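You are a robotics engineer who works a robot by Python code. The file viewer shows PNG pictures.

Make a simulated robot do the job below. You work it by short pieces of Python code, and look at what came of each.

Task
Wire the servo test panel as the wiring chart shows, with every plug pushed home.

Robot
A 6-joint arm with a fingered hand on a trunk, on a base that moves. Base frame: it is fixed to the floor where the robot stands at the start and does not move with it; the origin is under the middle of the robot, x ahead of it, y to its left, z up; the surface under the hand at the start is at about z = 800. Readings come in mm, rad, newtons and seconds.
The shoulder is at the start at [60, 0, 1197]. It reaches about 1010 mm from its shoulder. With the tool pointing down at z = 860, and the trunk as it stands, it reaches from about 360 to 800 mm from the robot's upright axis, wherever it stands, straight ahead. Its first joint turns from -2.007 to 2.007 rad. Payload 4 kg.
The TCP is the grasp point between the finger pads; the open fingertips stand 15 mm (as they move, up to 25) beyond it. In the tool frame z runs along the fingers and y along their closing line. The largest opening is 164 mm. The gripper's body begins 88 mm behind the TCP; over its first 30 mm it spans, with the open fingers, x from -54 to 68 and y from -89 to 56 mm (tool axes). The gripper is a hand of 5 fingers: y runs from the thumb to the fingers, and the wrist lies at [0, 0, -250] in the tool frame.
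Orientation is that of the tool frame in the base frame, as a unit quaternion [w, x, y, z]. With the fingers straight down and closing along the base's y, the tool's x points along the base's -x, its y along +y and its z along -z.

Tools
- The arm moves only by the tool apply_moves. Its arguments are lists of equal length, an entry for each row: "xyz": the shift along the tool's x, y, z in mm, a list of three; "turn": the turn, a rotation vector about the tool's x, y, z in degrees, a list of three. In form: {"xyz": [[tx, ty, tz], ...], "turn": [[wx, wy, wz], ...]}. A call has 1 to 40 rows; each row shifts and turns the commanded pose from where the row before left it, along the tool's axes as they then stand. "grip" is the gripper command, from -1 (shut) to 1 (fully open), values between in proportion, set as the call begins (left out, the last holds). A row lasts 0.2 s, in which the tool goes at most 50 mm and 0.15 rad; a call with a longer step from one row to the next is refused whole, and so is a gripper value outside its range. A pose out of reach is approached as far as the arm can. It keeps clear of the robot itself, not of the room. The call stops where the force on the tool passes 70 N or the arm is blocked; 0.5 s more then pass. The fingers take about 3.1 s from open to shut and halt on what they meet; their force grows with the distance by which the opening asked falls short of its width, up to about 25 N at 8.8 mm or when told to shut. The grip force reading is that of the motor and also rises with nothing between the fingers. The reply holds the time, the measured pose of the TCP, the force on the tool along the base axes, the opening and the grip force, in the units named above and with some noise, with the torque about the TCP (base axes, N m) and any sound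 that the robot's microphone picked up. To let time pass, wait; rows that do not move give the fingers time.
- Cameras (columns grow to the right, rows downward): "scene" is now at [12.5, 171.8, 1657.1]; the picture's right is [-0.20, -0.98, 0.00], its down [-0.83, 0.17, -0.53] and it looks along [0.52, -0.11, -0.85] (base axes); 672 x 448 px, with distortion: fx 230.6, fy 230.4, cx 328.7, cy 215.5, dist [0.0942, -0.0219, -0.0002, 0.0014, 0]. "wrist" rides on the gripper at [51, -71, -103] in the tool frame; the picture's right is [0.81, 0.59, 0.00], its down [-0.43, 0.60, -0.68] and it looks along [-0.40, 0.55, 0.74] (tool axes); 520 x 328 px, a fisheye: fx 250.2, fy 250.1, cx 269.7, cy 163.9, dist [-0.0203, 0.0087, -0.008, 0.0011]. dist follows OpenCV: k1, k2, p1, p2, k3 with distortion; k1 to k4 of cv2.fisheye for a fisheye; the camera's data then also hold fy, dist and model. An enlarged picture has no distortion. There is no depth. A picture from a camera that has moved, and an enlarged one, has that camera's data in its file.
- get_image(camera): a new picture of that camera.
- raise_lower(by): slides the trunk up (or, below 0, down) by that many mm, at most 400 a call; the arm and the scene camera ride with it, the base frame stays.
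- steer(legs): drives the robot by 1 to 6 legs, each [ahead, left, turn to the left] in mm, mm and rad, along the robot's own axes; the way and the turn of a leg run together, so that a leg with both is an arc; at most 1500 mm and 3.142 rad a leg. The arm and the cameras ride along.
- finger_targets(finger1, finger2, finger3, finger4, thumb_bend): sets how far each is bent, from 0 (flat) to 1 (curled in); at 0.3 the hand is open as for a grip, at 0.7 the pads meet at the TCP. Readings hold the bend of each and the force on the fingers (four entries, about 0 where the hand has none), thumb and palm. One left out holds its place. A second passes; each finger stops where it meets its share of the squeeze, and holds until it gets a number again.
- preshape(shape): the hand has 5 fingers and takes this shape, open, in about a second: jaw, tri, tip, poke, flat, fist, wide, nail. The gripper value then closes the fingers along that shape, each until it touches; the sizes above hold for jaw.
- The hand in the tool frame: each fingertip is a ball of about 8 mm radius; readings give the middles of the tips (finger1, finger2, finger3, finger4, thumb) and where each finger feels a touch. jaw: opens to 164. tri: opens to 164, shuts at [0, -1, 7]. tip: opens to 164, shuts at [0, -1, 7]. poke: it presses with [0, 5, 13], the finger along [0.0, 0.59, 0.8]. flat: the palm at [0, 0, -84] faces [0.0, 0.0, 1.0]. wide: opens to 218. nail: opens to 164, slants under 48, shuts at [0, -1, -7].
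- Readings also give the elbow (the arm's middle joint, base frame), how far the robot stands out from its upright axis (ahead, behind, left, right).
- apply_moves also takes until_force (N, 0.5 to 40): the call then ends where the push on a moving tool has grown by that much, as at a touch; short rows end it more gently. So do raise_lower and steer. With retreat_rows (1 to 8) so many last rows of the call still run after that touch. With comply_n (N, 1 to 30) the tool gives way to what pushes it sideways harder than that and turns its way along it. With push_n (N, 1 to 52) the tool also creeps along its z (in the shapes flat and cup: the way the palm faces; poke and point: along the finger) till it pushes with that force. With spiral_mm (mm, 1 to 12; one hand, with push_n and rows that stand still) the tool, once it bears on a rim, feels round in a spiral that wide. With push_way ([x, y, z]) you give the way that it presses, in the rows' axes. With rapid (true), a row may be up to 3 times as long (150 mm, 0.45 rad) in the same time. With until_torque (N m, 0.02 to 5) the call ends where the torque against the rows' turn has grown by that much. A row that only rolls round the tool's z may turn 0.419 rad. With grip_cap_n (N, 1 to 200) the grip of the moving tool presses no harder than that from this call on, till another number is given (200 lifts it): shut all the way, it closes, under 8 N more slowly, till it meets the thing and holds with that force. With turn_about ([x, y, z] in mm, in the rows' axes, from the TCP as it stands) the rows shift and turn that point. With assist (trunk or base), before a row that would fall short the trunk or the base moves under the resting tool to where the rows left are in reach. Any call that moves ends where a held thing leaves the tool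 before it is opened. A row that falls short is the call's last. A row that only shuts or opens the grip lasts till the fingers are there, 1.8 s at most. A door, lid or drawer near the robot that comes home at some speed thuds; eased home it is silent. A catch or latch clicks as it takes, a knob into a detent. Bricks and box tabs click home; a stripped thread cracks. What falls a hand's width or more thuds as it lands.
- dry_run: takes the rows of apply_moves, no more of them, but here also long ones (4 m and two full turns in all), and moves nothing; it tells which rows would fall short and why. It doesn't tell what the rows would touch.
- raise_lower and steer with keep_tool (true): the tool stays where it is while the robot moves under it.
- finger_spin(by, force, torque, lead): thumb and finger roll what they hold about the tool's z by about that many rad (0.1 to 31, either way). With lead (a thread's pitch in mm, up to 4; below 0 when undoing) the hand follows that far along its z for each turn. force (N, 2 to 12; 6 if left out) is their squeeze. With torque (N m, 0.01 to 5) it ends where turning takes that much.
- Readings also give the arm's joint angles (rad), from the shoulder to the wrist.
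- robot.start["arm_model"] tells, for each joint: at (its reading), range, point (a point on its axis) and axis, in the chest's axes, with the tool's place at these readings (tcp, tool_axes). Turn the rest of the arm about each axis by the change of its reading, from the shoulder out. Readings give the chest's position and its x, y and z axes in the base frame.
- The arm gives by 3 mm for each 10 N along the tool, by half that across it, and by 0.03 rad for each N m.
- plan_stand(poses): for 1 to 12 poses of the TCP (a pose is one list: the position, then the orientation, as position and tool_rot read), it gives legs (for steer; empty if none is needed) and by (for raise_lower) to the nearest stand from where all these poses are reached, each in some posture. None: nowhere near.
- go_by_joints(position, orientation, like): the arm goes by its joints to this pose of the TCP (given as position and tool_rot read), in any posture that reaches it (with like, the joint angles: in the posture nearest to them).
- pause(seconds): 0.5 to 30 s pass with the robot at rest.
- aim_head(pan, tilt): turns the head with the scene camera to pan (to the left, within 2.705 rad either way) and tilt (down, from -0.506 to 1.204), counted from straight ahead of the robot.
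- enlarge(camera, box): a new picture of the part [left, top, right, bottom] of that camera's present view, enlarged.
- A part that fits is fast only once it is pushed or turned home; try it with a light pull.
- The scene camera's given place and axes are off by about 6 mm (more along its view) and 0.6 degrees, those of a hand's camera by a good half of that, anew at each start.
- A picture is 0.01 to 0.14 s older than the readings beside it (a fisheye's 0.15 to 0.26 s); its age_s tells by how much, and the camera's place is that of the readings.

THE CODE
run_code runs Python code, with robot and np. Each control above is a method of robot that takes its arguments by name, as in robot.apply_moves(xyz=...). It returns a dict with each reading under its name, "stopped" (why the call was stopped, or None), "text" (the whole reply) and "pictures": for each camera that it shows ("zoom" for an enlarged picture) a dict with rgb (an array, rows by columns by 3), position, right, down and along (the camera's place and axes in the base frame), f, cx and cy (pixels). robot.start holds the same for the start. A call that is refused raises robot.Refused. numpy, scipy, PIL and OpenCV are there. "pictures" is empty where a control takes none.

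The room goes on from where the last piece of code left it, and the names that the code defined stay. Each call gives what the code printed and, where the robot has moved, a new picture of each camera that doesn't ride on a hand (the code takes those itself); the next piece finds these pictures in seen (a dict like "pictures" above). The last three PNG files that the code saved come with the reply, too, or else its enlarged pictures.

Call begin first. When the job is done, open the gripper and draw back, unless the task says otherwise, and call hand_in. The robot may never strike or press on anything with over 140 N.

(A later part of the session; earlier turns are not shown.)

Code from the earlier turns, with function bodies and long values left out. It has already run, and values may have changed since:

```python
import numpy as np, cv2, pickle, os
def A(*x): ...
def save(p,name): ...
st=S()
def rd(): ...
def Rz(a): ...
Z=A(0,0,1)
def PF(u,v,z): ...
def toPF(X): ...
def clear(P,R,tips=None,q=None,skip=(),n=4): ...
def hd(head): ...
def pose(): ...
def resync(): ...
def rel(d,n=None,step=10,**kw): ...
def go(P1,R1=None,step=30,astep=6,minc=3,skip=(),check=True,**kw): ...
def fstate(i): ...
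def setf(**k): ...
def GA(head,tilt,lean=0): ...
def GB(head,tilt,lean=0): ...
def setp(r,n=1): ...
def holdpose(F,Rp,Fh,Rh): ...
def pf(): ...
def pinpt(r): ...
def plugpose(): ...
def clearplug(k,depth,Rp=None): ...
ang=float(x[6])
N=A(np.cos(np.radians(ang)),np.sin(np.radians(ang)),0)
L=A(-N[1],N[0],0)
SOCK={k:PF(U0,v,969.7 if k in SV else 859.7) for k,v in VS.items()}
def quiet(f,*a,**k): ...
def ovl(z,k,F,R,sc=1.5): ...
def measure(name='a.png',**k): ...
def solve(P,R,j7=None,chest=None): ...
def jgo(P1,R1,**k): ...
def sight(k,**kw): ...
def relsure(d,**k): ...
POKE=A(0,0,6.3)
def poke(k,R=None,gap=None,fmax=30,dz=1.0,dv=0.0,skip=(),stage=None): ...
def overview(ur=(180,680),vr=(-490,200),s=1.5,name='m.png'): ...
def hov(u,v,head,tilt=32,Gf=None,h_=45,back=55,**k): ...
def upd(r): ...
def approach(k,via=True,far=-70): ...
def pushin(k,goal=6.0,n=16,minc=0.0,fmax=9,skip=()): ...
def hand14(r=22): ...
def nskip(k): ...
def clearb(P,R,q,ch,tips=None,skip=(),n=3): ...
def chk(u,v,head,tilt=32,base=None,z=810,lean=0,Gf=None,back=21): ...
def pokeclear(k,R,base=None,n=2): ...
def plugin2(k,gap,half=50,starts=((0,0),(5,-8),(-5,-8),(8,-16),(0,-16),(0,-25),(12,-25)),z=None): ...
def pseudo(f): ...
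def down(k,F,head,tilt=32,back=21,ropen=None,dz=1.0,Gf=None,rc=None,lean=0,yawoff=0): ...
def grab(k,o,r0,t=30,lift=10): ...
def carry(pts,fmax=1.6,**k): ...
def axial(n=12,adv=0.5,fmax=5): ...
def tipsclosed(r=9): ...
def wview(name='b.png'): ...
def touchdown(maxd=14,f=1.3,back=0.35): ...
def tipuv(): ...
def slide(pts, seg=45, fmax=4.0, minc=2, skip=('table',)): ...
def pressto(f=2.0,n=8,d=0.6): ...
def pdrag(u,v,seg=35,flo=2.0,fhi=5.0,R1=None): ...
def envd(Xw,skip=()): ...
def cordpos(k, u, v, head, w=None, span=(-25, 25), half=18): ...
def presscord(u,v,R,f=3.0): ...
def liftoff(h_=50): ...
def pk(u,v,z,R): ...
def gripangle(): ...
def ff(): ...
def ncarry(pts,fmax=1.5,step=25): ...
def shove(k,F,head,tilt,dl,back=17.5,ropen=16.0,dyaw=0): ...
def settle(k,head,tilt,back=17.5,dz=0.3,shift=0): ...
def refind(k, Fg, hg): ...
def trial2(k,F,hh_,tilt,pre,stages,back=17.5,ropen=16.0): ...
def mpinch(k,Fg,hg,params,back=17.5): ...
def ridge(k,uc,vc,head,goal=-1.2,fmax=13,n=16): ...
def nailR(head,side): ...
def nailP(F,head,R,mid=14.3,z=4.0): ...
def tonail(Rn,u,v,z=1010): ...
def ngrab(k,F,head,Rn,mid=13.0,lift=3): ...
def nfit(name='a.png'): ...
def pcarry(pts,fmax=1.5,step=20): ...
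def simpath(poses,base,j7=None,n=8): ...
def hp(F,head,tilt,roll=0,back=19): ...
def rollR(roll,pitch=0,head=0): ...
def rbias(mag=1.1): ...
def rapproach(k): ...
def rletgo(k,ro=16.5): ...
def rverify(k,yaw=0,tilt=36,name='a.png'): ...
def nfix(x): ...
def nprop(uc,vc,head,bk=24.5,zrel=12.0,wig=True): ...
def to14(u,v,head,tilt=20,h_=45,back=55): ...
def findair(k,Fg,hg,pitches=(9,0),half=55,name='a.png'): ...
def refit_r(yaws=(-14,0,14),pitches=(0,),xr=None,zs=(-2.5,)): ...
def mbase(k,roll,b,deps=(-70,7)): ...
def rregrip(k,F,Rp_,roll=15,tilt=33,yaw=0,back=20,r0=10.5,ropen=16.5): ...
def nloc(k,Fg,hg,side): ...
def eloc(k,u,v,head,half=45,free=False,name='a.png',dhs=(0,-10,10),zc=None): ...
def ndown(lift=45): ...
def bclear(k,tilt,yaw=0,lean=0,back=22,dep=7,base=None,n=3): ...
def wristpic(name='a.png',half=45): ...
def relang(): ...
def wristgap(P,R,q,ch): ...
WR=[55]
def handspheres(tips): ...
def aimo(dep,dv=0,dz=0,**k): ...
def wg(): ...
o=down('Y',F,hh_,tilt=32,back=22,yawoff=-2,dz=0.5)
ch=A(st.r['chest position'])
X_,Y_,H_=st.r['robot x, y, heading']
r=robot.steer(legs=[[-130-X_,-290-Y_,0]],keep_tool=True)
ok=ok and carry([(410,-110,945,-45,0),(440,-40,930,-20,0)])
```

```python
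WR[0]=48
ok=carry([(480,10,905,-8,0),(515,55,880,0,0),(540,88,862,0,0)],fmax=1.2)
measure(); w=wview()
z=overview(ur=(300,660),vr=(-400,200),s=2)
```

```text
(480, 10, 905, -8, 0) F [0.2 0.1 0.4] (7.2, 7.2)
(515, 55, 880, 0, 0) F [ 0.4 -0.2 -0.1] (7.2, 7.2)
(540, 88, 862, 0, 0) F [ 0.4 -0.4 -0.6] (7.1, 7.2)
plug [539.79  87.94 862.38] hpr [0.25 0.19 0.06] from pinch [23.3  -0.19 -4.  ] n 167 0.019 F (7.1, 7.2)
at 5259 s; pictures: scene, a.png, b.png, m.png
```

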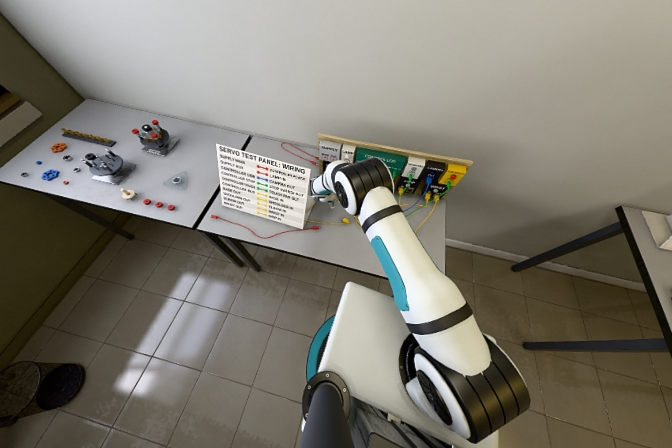

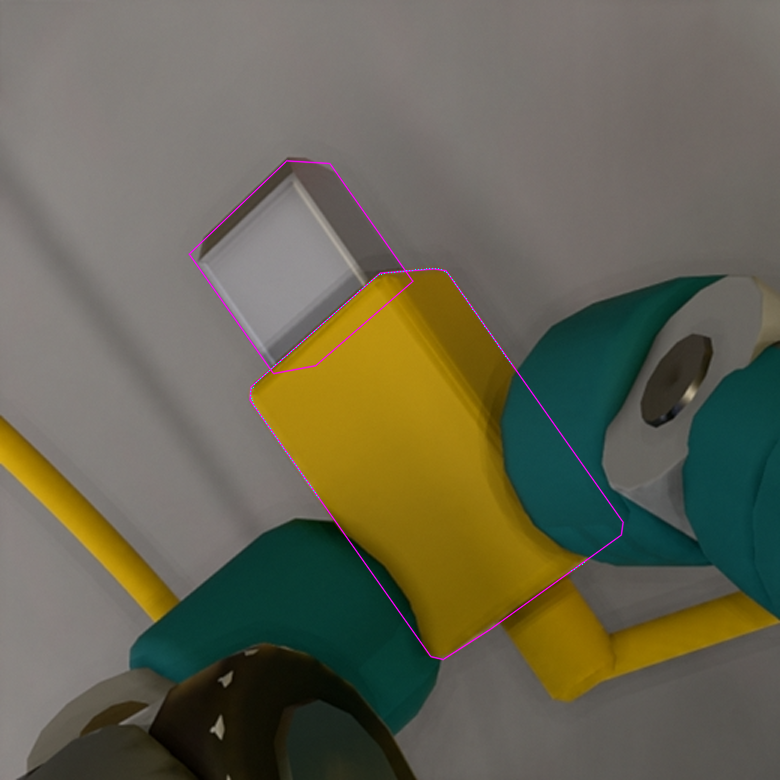

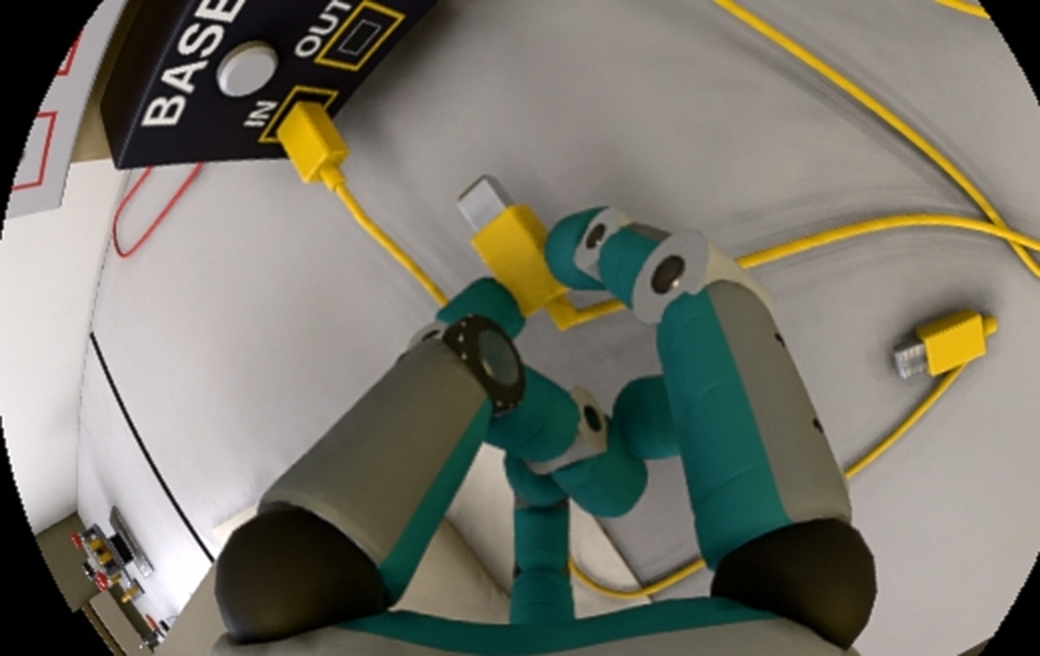

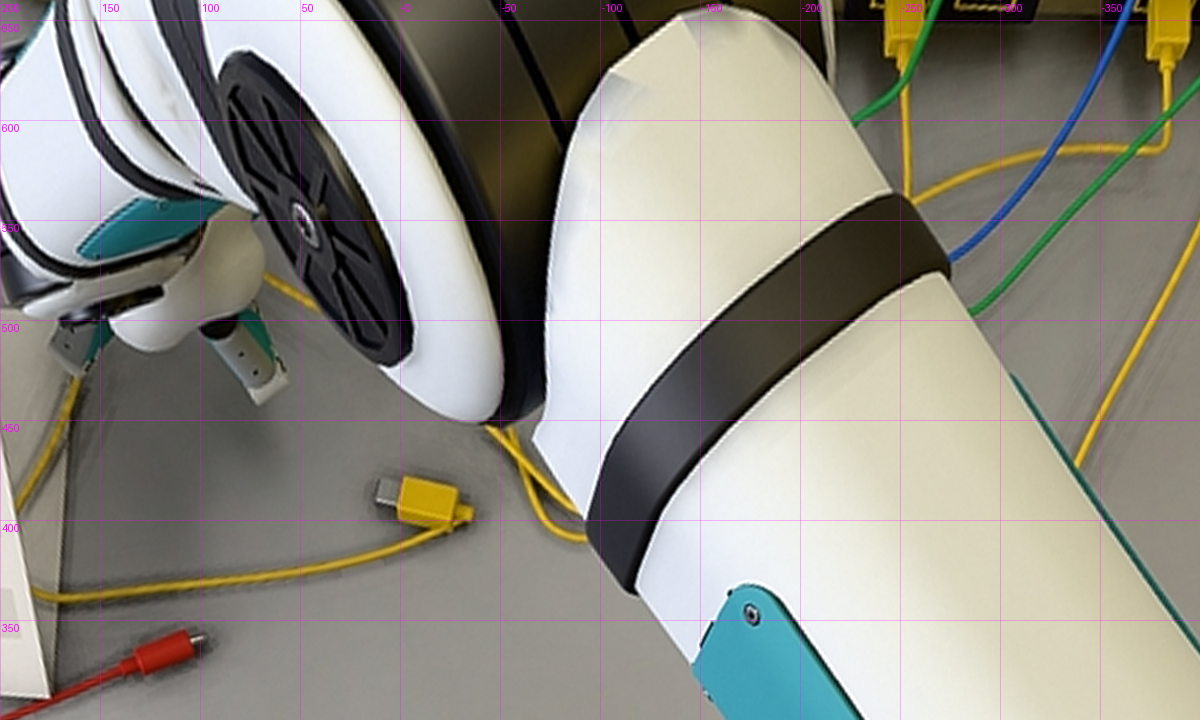

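```python
approach('BO',via=False); print(wg(),clear(*pose())[:3])
out=pushin('BO',goal=5.0,n=12,skip=nskip('BO'),minc=1.0)
print(wg(),clear(*pose())[:3],st.r['finger forces'])
save(ovl(st.z,st.k,*plugpose()),'a.png')
```

```text
sight [ 1.12 -0.76  0.24] rms 0.00 BO
at -3 gap 14.9 tip [-2.6   0.6  -0.82] hpr [-0.02 -0.04 -0.03] pinch [23.25 -0.21 -4.  ] F [ 0.03 -0.51  0.08] (7.1, 7.3) face q35 -0.5 0.0
(22.5, array([ 0.82, -0.17,  0.55])) [(2.7, 'plugBI', 'f4l2'), (13.3, 'chart', 'wrist'), (20.2, 'knob', 'f4l1')]
gap 5.4 tip[ 1.08 -1.9 ] hpr[-1.   0.1  0.4] x21.4 z-4.1 F[-6.   0.   0.4] 
gap 5.0 tip[ 1.18 -2.03] hpr[-0.4  0.   0.4] x21.8 z-4.0 F[-5.4 -0.4  0.8] 
in 11
(15.8, array([ 0.8 , -0.26,  0.54])) [(2.4, 'plugBI', 'f4l2'), (5.4, 'lamp', 'cam'), (6.0, 'knob', 'f4l1')] [8.3, 0.0, 0.1, 7.9, 0.0, 0.1]
at 5277 s; pictures: scene, a.png
```

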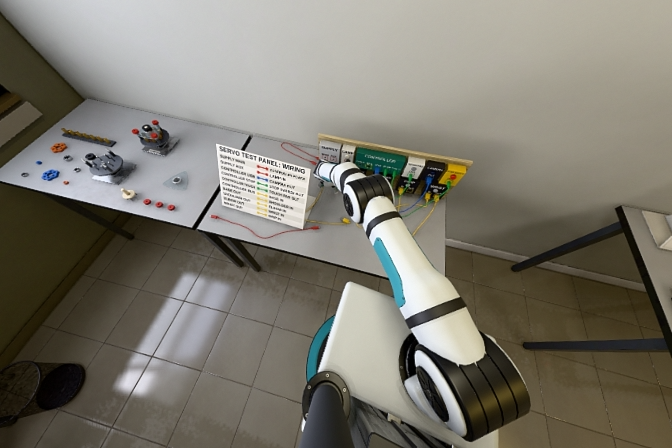

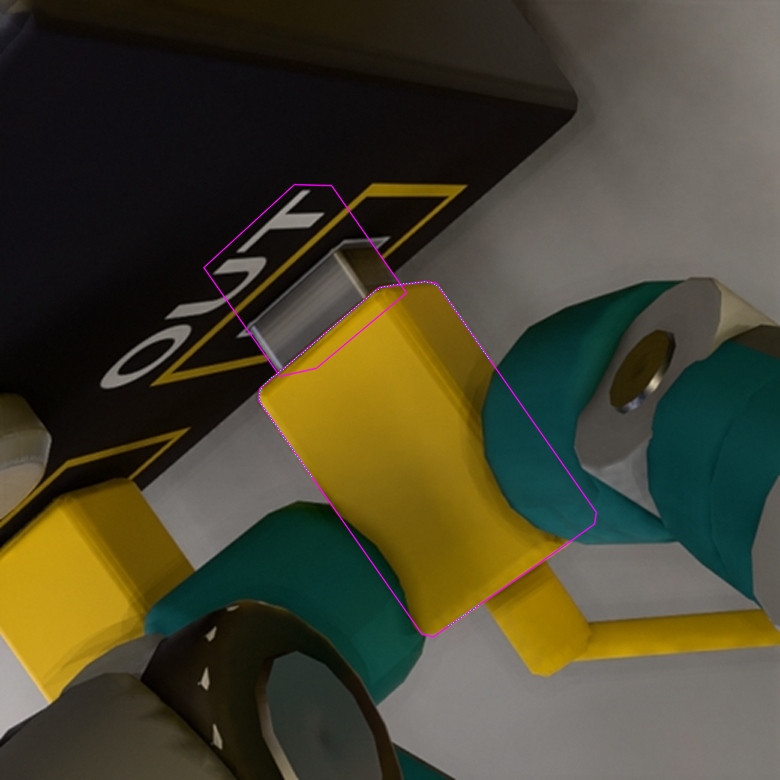

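```python
f=toPF(st.r['mean force']); rel(N*max(f[0]*0.55,-4.5),n=2,filt=0)
r1,r4=max(fstate(1)[0],14.1),max(fstate(4)[0],14.1)
setf(f1=r1+6,f4=r4+3.2); print('open',pf())
relsure(-N*6+Z*13,step=3); relsure(-N*16+Z*2,step=4); rd(); resync(); quiet(sight,'BO')
F_,Rp_,im,n_=plugin2('BO',st.gap); save(im,'a.png'); st.gap=float((st.T-F_)@N); print(st.gap)
WR[0]=55
for lean in (0,4,8):
    for yaw,t in ((0,50),(0,55)):
        print(lean,yaw,t,pokeclear('BO',GB(yaw,t,lean),n=5))
```

```text
open (0.0, 0.1)
in socket: front [-5.17  0.46 -0.75] hpr [ 0.12  0.8  -0.25] 323 0.021
5.1671404229727305
0 0 50 (0.65, [(12.4, 'knob', 'f2l1'), (19.4, 'lower', 'f2l1'), (22.3, 'upper', 'f2l0'), (22.4, 'plugBI', 'f5l2'), (23.1, 'chart', 'wrist')], array([-0.75,  1.46,  0.  ,  1.08, -1.86,  0.5 ,  2.35]))
0 0 55 (0.5, [(16.4, 'knob', 'f2l1'), (22.4, 'plugBI', 'f5l2'), (23.4, 'lower', 'f2l1'), (25.1, 'chart', 'wrist'), (28.8, 'upper', 'f2l0')], array([-0.76,  1.48,  0.  ,  1.09, -2.01,  0.59,  2.5 ]))
4 0 50 (0.48, [(12.4, 'knob', 'f2l1'), (19.4, 'lower', 'f2l1'), (21.7, 'upper', 'f2l0'), (22.4, 'plugBI', 'f5l2'), (33.2, 'chart', 'wrist')], array([-0.73,  1.44,  0.  ,  1.11, -1.99,  0.47,  2.52]))
4 0 55 (0.35, [(16.4, 'knob', 'f2l1'), (22.4, 'plugBI', 'f5l2'), (23.4, 'lower', 'f2l1'), (28.3, 'upper', 'f2l0'), (34.0, 'chart', 'wrist')], array([-0.75,  1.47,  0.  ,  1.12, -2.11,  0.57,  2.65]))
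8 0 50 (0.3, [(12.4, 'knob', 'f2l1'), (19.4, 'lower', 'f3l1'), (21.3, 'upper', 'f2l0'), (22.4, 'plugBI', 'f5l2'), (36.0, 'plugEI', 'f4l1')], array([-0.72,  1.43,  0.  ,  1.15, -2.14,  0.45,  2.7 ]))
8 0 55 (0.2, [(16.4, 'knob', 'f2l1'), (22.4, 'plugBI', 'f5l2'), (23.4, 'lower', 'f2l1'), (28.0, 'upper', 'f2l0'), (36.5, 'plugEI', 'f4l1')], array([-0.73,  1.46,  0.  ,  1.15, -2.23,  0.56,  2.8 ]))
at 5282 s; pictures: scene, a.png
```

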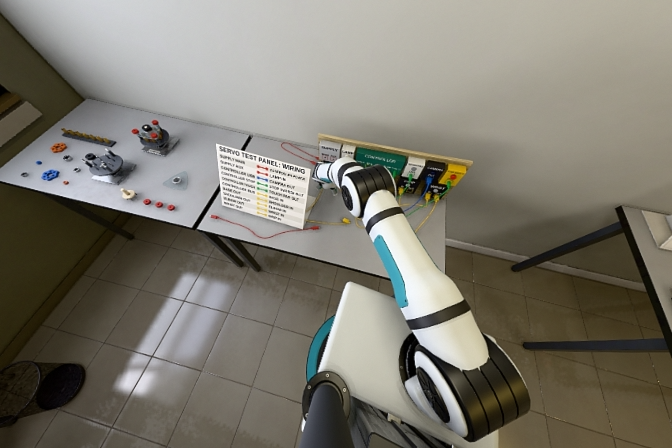

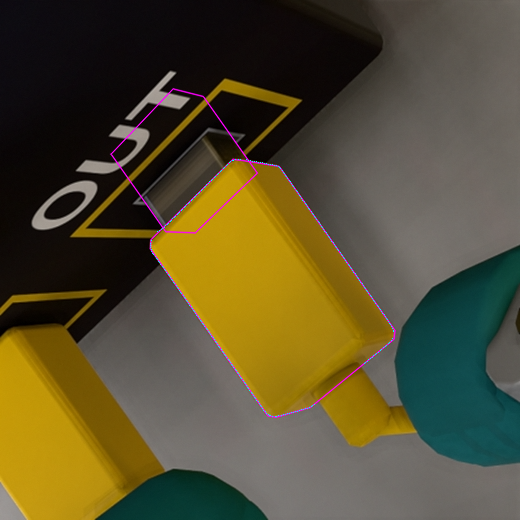

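```python
WR[0]=50
go(pose()[0]-L*35+Z*25-N*15,pose()[1],step=8); WR[0]=55
go(pose()[0]-L*30+Z*25-N*25,pose()[1],step=12); rd()
Rp=GB(0,50,4); Pc=SOCK['BO']-N*(st.gap+27.95+7)-Rp@POKE
ok=poke('BO',R=Rp,dz=1.0,fmax=24,stage=Pc-N*70+Z*70-L*40)
print(ok)
```

```text
sight [-0.92 -1.23 -1.02] rms 0.01 LAMP BUS
poke -52:-0 -51:-0 -47:2 -47:3 -45:5 -46:8 -44:10 -41:8 end [-41.28  -0.38  -1.2 ] [-8.26  0.41 -0.13] SNAP
True
at 5315 s; pictures: scene, 11256_zoom.png, 11257_zoom.png, 11258_zoom.png
```

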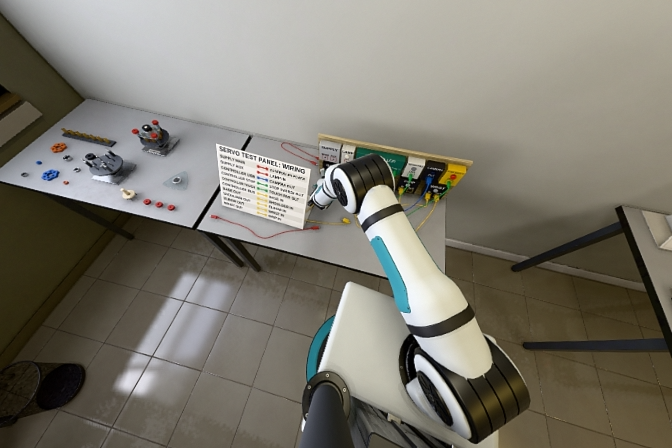

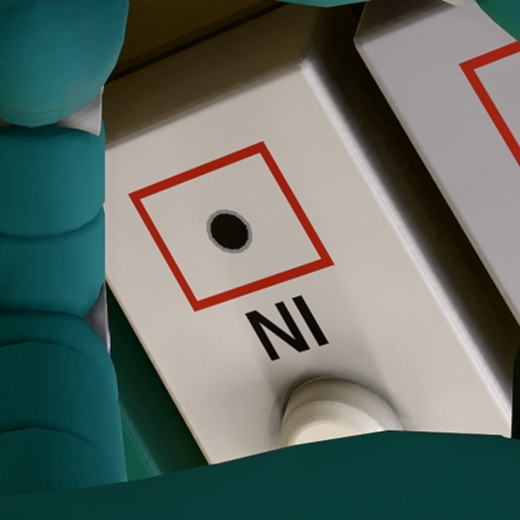

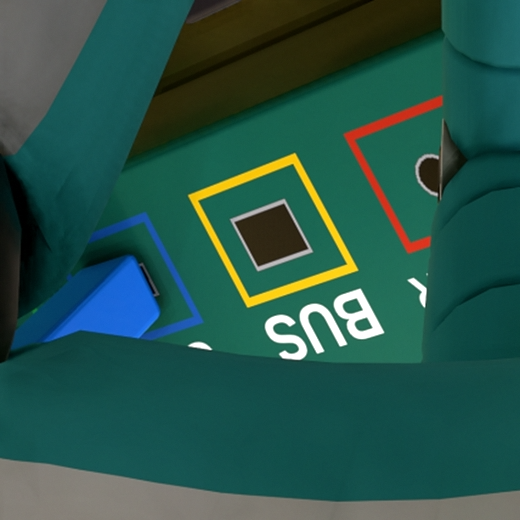

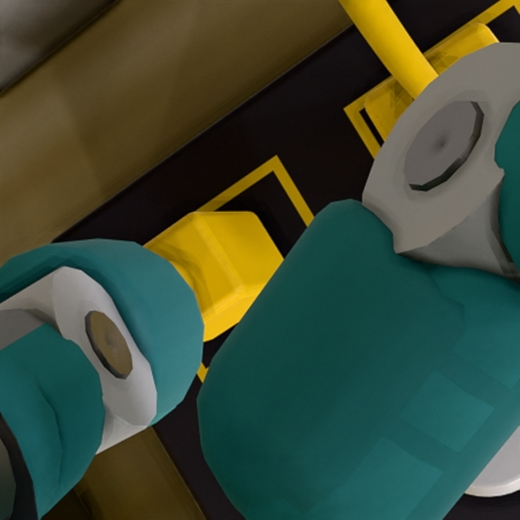

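```python
go(pose()[0]-L*45+Z*40-N*25,pose()[1],step=12); rd()
hand14(20)
jgo(PF(490,30,950),GA(0,34,4)); rd()
R_=GA(0,34,4); go(SOCK['BO']-N*62+Z*20-L*4-R_@pinpt(15),R_); rd(); resync(); st.sk=None; sight('BO')
F_,Rp_,im,n_=plugin2('BO',0.0,starts=((0,-1),(0,-6),(4,-3),(-4,-3))); save(im,'a.png')
go(PF(470,20,960),R_); rd()
z=overview(ur=(170,660),vr=(-300,250),s=1.8)
```

```text
sight [ 1.04 -0.8   0.29] rms 0.01 AUX
in socket: front [ 1.37  1.35 -1.2 ] hpr [-0.12  0.11 -0.34] 321 0.03
at 5335 s; pictures: scene, a.png, m.png
```

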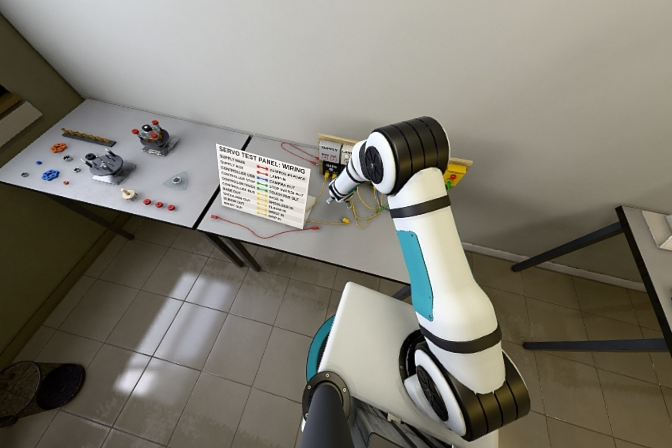

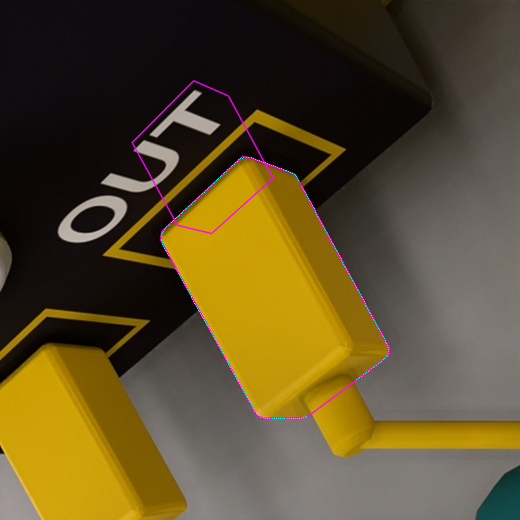

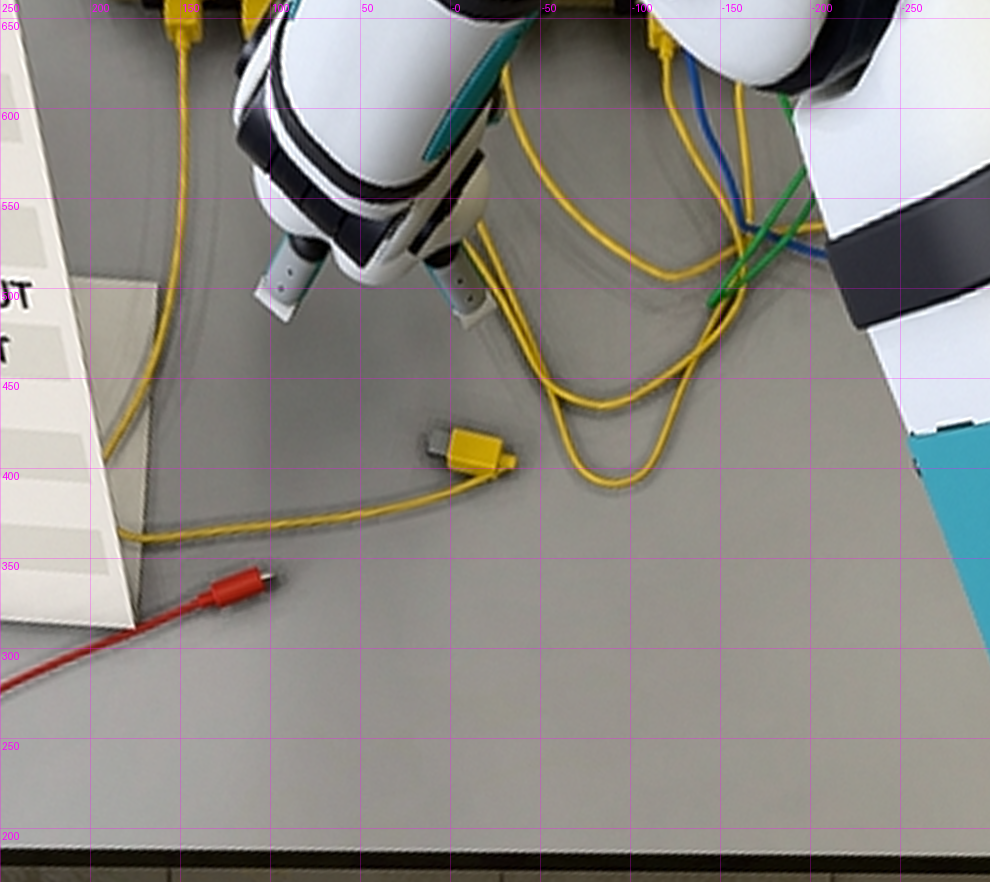

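```python
for f_ in (presscord,pdrag,liftoff,cordpos,tipuv,pressto,touchdown):
    print(f_.__name__,':',pseudo(f_)); print('---')
```

```text
presscord :   setp 12.5 ()1 go PF u, v 835 ()3 R pinpt 9 ()1 @ - R ()2 go PF u, v 813 ()3 R pinpt 9 ()1 @ - R 6 ('table',) ('step', 'skip') ()4
  touchdown 8 1.5 0.0 ()3 setp 6.0 ()1 rd ()0 pressto f ()1 ret None
---
pdrag :   tipuv ()0 =>a A u, a 0 [] - v, a 1 [] - ()2 =>d pose ()0 unpack_s =>P0, R0 R1 JNN R0 J R1 =>R1 Rot .from_matrix|self R0 .T R1 @ ()1 .as_rotvec|self ()0 =>w_
  max 1 int np .ceil|self max np .linalg .norm|self d ()1 seg / np .degrees|self np .linalg .norm|self w_ ()1 ()1 12 / ()2 ()1 ()1 ()2 =>n lis0 =>log
  range 1 n 1 + ()2 get_iter for_iter =>i end_for
  R0 rv w_, i * n / False ()2 @ =>Ri PF a 0 [] d 0 [] i * n / + a 1 [] d 1 [] i * n / + tipuv ()0 2 [] ()3 Ri pinpt 9 ()1 @ - =>Pi
  quiet go Pi, Ri 6 2 2 ('table', 'foot') 0 ('step', 'astep', 'minc', 'skip', 'filt') ()8 =>r rd ()0 toPF st .r 'mean force' [] ()1 =>f
  log .append|self np .round|self f 1 ()2 convert_ format_s pf ()0 convert_ format_s str2 ()1
  np .hypot|self f 0 [] f 1 [] ()2 6 bool(>) JF print 'side force' ()1 J
  f 2 [] fhi bool(>) JF relsure Z min 0.8 0.12 f 2 [] fhi - 1.5 + * ()2 * 1 0 ('n', 'filt') ()3 J
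  f 2 [] flo bool(<) JT J relsure Z neg min 0.8 0.25 flo f 2 [] - 1 + * ()2 * 1 0 ('n', 'filt') ()3 J
  print np .round|self tipuv ()0 1 ()2 ' ' .join|self log ()1 ()2 ret None
---
liftoff :   relsure Z 4 * 2 0 ('n', 'filt') ()3 setp 15 ()1 relsure Z h_ * 15 ('step',) ()2 rd ()0 resync ()0 ret None
---
cordpos :   w copy to_bool JT wrist ()0 =>w hd head ()1 =>a np .cross|self Z a ()2 =>b PF u, v 802 ()3 =>O cmask w 'rgb' [] k ()2 =>m np .arange|self half neg half 0.25 ()3 =>ss lis0 =>pts
  np .arange|self span 0 [] span 1 [] 1.0 ()3 get_iter for_iter =>t end_for
  proj w, O t, a * + ss None None sli2 None tup2 [] b * + ()2 =>uv, uv None None sli2 0 tup2 [] 1 > uv None None sli2 0 tup2 [] m .shape 1 [] 2 - < & uv None None sli2 1 tup2 [] 1 > & uv None None sli2 1 tup2 [] m .shape 0 [] 2 - < & =>ok
  np .zeros|self len ss ()1 bool ()2 =>val m, uv ok 1 tup2 [] .round|self ()0 .astype|self int ()1 uv, ok 0 tup2 [] .round|self ()0 .astype|self int ()1 tup2 [] val ok =>
  2.5 val .sum|self ()0 0.25 * swap copy bool(<) JF 6.8 bool(<) JT J J J np .ptp|self ss val [] ()1 7.2 bool(<) JT J pts .append|self t, ss val [] .mean|self ()0 tup2 ()1 J
  A pts ()1 =>pts np .polyfit|self pts None None sli2 0 tup2 [] pts None None sli2 1 tup2 [] 1 ()3 =>c toPF O, b c 1 [] * + ()1 =>X
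  print 'cord' np .round|self X None 2 binary_s 1 ()2 round head np .degrees|self np .arctan|self c 0 [] ()1 ()1 + 1 ()2 len pts ()1 ()4 X 0 [] X 1 [] head np .degrees|self np .arctan|self c 0 [] ()1 ()1 + tup3 ret 
---
tipuv :   pose ()0 unpack_s =>P, R toPF P, R pinpt 9 ()1 @ + ()1 ret 
---
pressto :   swap
  range n ()1 get_iter for_iter =>i end_for
  st .r 'mean force' [] 2 [] =>fz
  fz, f 0.8 * bool(>) JF J
  relsure Z neg d * 1 0 ('n', 'filt') ()3 rd ()0 J
  print 'press' i tipsw ()0 0 4 3 sli3 [] get_iter t swap lis0 swap get_iter for_iter =>t round toPF t ()1 2 [] TZ - 1 ()2 list_app J end_for swap =>t st .r 'mean force' [] pf ()0 st .r .get|self 'touch' ()1 ()6 ret None swap =>t reraise
---
touchdown :   swap
  quiet rel Z neg maxd * 0.8 f ('step', 'until_force') ()4 =>r relsure Z back * 1 0 ('n', 'filt') ()3 rd ()0
  tipsw ()0 0 4 3 sli3 [] get_iter t swap lis0 swap get_iter for_iter =>t round toPF t ()1 2 [] TZ - 1 ()2 list_app J end_for =>zs =>t swap =>t reraise
  zs ret 
---
at 5335 s; pictures: none, as the robot has not moved
```

```python
Rc=GA(-80,12)
jgo(PF(385,30,930),Rc); go(PF(385,75,880),Rc); rd()
cu,cv,ch_=cordpos('Y',381,30,-80)
presscord(cu,cv,GA(ch_,12),f=3.0)
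w=wview()
```

```text
cord [381.8  30.1] -78.5 28
press 2 [np.float64(8.7), np.float64(8.6)] [-0.22, -0.57, 3.16] (0.1, 3.7) [None, None, None, [-4.6, -0.5, 10.5], None]
at 5349 s; pictures: scene, b.png
```

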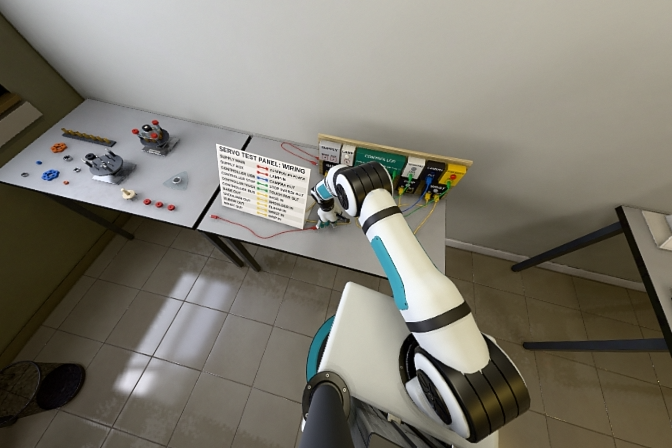

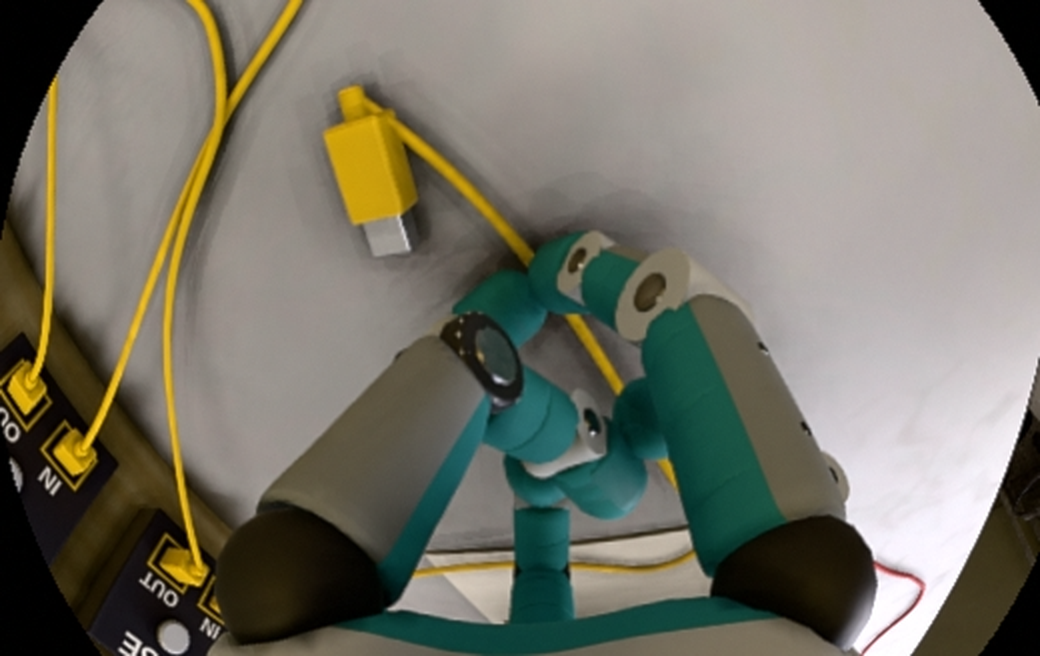

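```python
pdrag(355,18,R1=GA(-65,12)); pdrag(332,-8,R1=GA(-50,12)); pdrag(315,-45,R1=GA(-35,12))
w=wview()
liftoff(90)
go(PF(330,-250,960),pose()[1]); rd()
z=overview(ur=(170,660),vr=(-300,250),s=1.8)
```

```text
[355.   18.  807.9] [-0.3  0.2  0.7](0.1, 0.0) [-1.3  0.1  4.7](5.6, 0.0)
[332.   -8.  807.9] [0.1 0.6 2.9](3.5, 0.0) [-0.   0.6  3.6](4.7, 0.1)
[315.  -45.  807.9] [-0.3  0.5  2.7](3.1, 0.1) [0.6 1.  3.4](3.4, 2.5)
at 5368 s; pictures: scene, b.png, m.png
```

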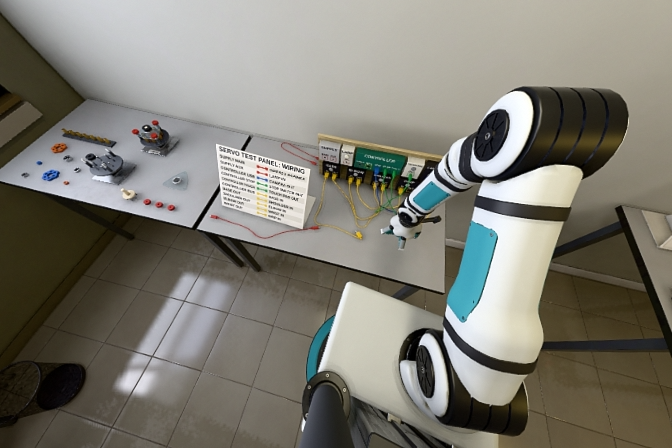

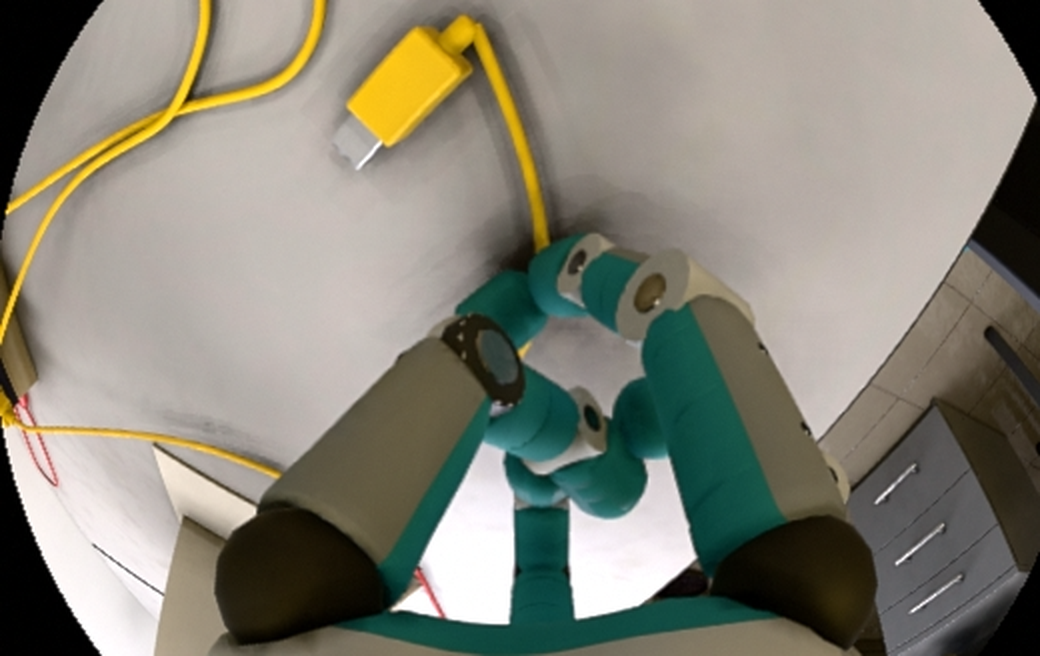

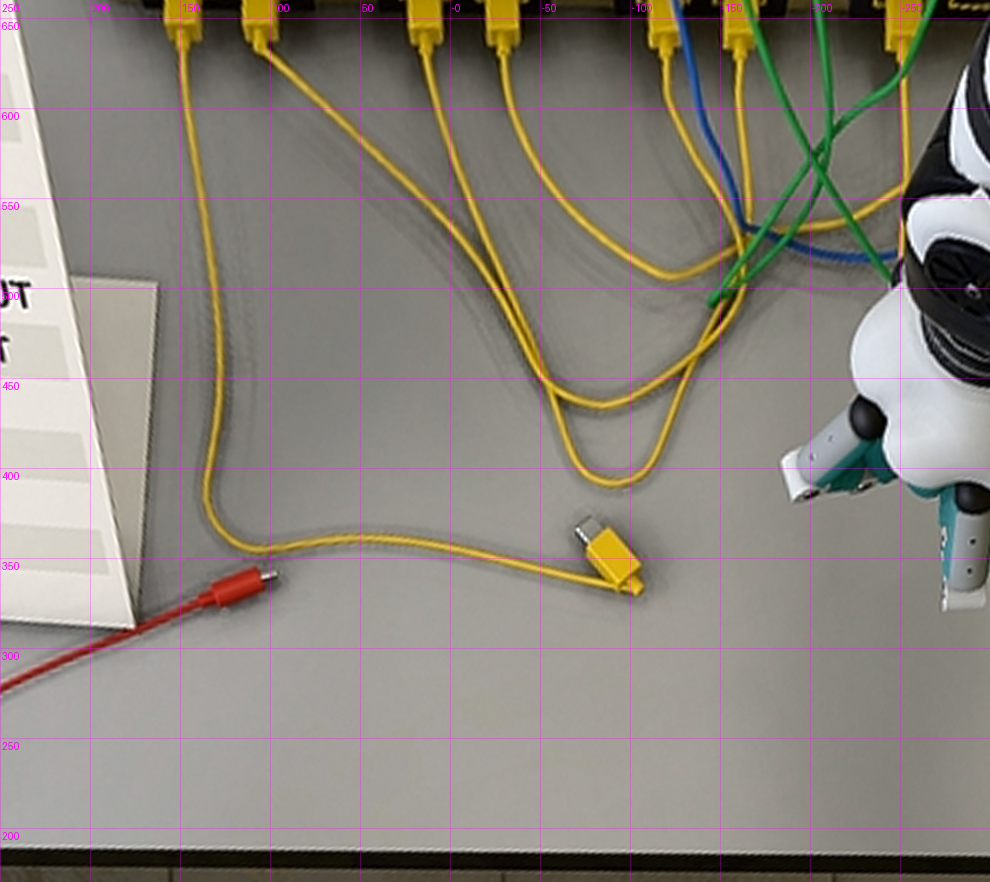

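```python
go(PF(340,-130,980),GA(-35,20)); 
X_,Y_,H_=st.r['robot x, y, heading']
r=robot.steer(legs=[[-130-X_,60-Y_,0]],keep_tool=True); upd(r); rd(); resync()
jgo(PF(330,-110,960),GA(38,20)); rd()
r=robot.steer(legs=[[0,130,0]],keep_tool=True); upd(r); rd(); resync(); print(st.r['robot x, y, heading'],st.r['joint angles'])
setp(19)
hov(360,-82,38,tilt=20)
F,hh_,Rq=eloc('Y',360,-85,38,free=False,half=55)
```

```text
[-131.5, 198.4, 0.005] [0.763, 0.801, 0.0, 1.929, 0.747, 0.52, 0.941]
eloc [363.5 -86.6 804.6] [40.9 -0.2 -0.2] 216 0.023
at 5396 s; pictures: scene, a.png
```

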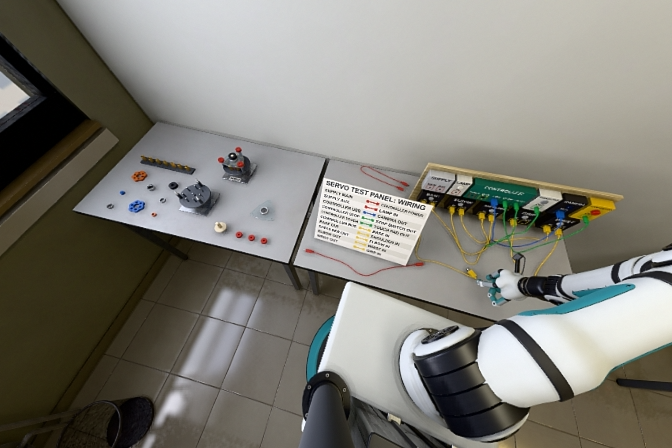

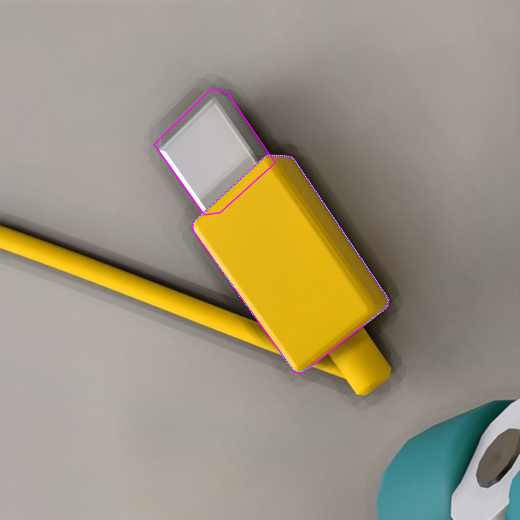

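```python
o=down('Y',F,hh_,tilt=10,back=3,ropen=17.8,dz=1.0)
if o:
    setp(13.5); rd(); print(pf())
    P0,R0=pose(); B=A(o[0])-o[1][:,0]*34
    for a_ in (-15,-30,-45):
        Q=Rz(a_); P1=B+Q@(P0-B); P1[2]=P0[2]+1.0
        quiet(go,P1,Q@R0,step=4,astep=4,minc=-3,skip=('table',)); rd(); print(a_,pf(),st.r['mean force'],st.r['joint angles'][6])
    setp(18.5); relsure(Z*40,step=10); rd(); resync()
    rel(-hd(0)*45+Z*5,step=15); rd()
    F,hh_,Rq=eloc('Y',toPF(B)[0]+34,toPF(B)[1]-2,-4,half=55)
```

```text
touch z [809.8 809.7] (0.1, 0.0) pre [ 1.99 -0.11 -5.61] 158 0.02
(4.6, 4.6)
-15 (4.6, 4.6) [-0.45, 0.04, -0.14] 1.342
-30 (4.7, 4.5) [0.13, -0.22, -0.16] 1.576
-45 (4.6, 4.6) [0.24, -0.24, 0.0] 1.868
eloc [ 372.3 -112.2  804.7] [-3.6  0.1  0.2] 275 0.021
at 5414 s; pictures: scene, a.png
```

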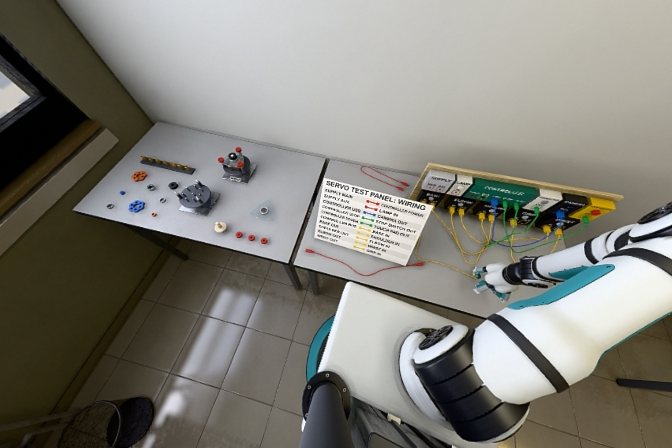

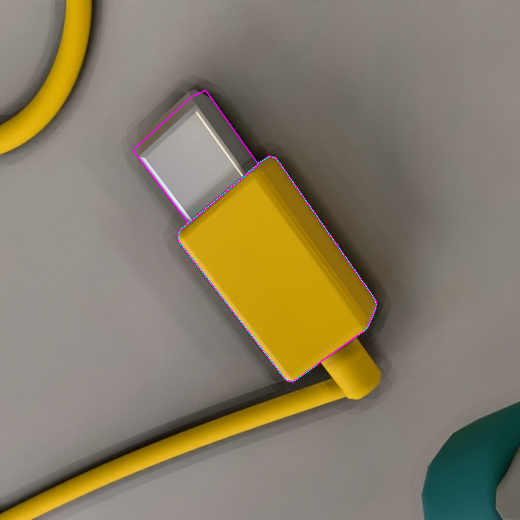

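```python
for b in ([-130,198,1335],[-130,198,1200],[-130,260,1335]):
    print(b,bclear('BUS',32,base=b),chk(372,-112,-3.6,tilt=32,base=b)[:2])
hov(372,-112,-3.6,tilt=32)
o=down('Y',F,hh_,tilt=32,back=21,dz=0.5)
rd(); print(st.r['mean force'],st.r['finger forces'])
if o: save(ovl(st.z0,'Y',o[0],o[1],1.0),'a.png')
```

```text
[-130, 198, 1335] (1.0, array([0.4, 1. , 0. , 1.6, 1.2, 0.3, 1.5]), [(-0.2, 'plugUSB', 'f1l1'), (16.8, 'upper', 'f5l0'), (34.9, 'plugSTOP', 'f1l1')]) (0.58, array([0.76, 1.2 , 0.  , 1.89, 2.28, 0.52, 0.07]))
[-130, 198, 1200] (0.93, array([0.4, 0.7, 0. , 1.6, 0.7, 0.4, 2. ]), [(-0.2, 'plugUSB', 'f1l1'), (16.8, 'upper', 'f5l0'), (34.9, 'plugSTOP', 'f1l1')]) (0.44, array([0.76, 0.81, 0.  , 2.12, 2.04, 0.44, 0.34]))
[-130, 260, 1335] (1.07, array([0.5, 1. , 0. , 1.5, 1. , 0.3, 1.6]), [(-0.2, 'plugUSB', 'f1l1'), (16.8, 'upper', 'f5l0'), (34.9, 'plugSTOP', 'f1l1')]) (0.81, array([0.86, 1.22, 0.  , 1.76, 2.  , 0.47, 0.28]))
touch z [810.5 810.9] (0.1, 1.2) pre [20.75  1.19 -4.25] 272 0.02
[-0.31, -0.3, 0.01] [0.0, 0.0, 0.1, 0.0, 0.0, 0.0]
at 5424 s; pictures: scene, a.png
```

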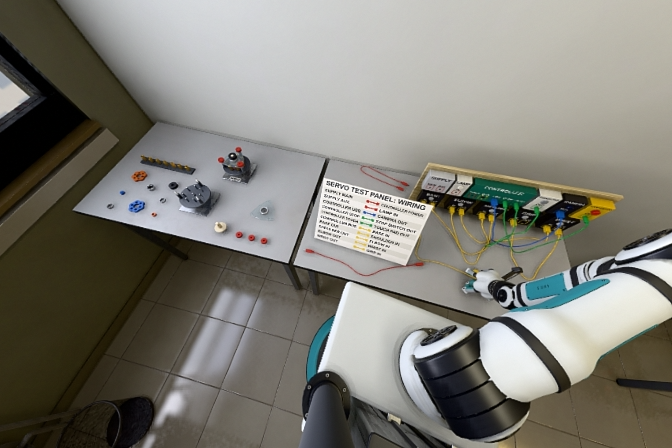

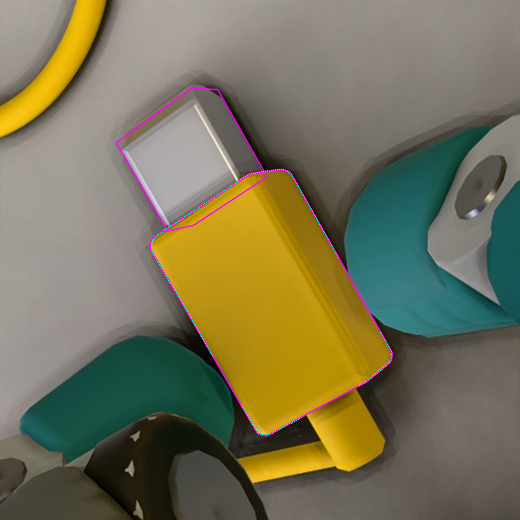

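```python
grab('Y',o,12.3,t=32,lift=12); relang()
ok=carry([(378,-105,870,-2,0),(430,-80,950,0,0),(535,-65,971,0,0)],fmax=1.2)
measure(); print(st.r['joint angles'], clearplug('BUS',7)); w=wview()
```

```text
[11.5, 0.0, 0.1, 8.7] [16.1 42.2 20.6] [-15.8  43.5  18.9] [13.8, -3.5, 8.9] [-14.0, -4.4, 8.7] [-0.7, -0.11, 4.63]
[11.4, 0.0, 0.1, 8.8] [16.1 42.2 20.6] [-15.8  43.5  18.9] [13.8, -3.5, 8.9] [-13.8, -3.1, 7.9] [-0.05, 0.08, 7.54]
[6.4, 0.0, 0.1, 6.5] [16.1 42.2 20.6] [-15.8  43.5  18.9] [14.6, -2.0, 8.6] [-13.7, -2.3, 8.0] [0.02, -0.14, 0.14]
[6.4, 0.0, 0.0, 6.4] [16.1 42.2 20.6] [-15.8  43.5  18.9] [14.6, -2.0, 8.6] [-13.7, -2.3, 8.0] [0.17, -0.31, -0.29]
plug [ 369.17 -110.83  813.57] hpr [-1.99  1.2   1.46] from pinch [20.01  0.77 -4.73] n 162 0.02 F (6.4, 6.4)
wrist [ 457.6  139.9 1079.5] tilt 33.1 pinch line [-1.6  1.5]
(378, -105, 870, -2, 0) F [ 0.3 -0.3 -0.2] (6.4, 6.5)
(430, -80, 950, 0, 0) F [-0.3  0.2 -0.2] (6.4, 6.5)
(535, -65, 971, 0, 0) F [ 0.2  0.2 -0.4] (6.4, 6.4)
plug [534.81 -64.64 970.88] hpr [-0.04  0.    0.42] from pinch [20.03  0.79 -4.84] n 148 0.015 F (6.4, 6.4)
[0.45, 0.833, 0.0, 1.883, 1.946, 0.279, 0.726] (0.96, 0.0, [(1.5, 'plugUSB', 'f1l2'), (14.4, 'upper', 'f5l0'), (35.7, 'plugSTOP', 'f1l1'), (40.9, 'lamp', 'f4l0')])
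at 5436 s; pictures: scene, a.png, b.png
```

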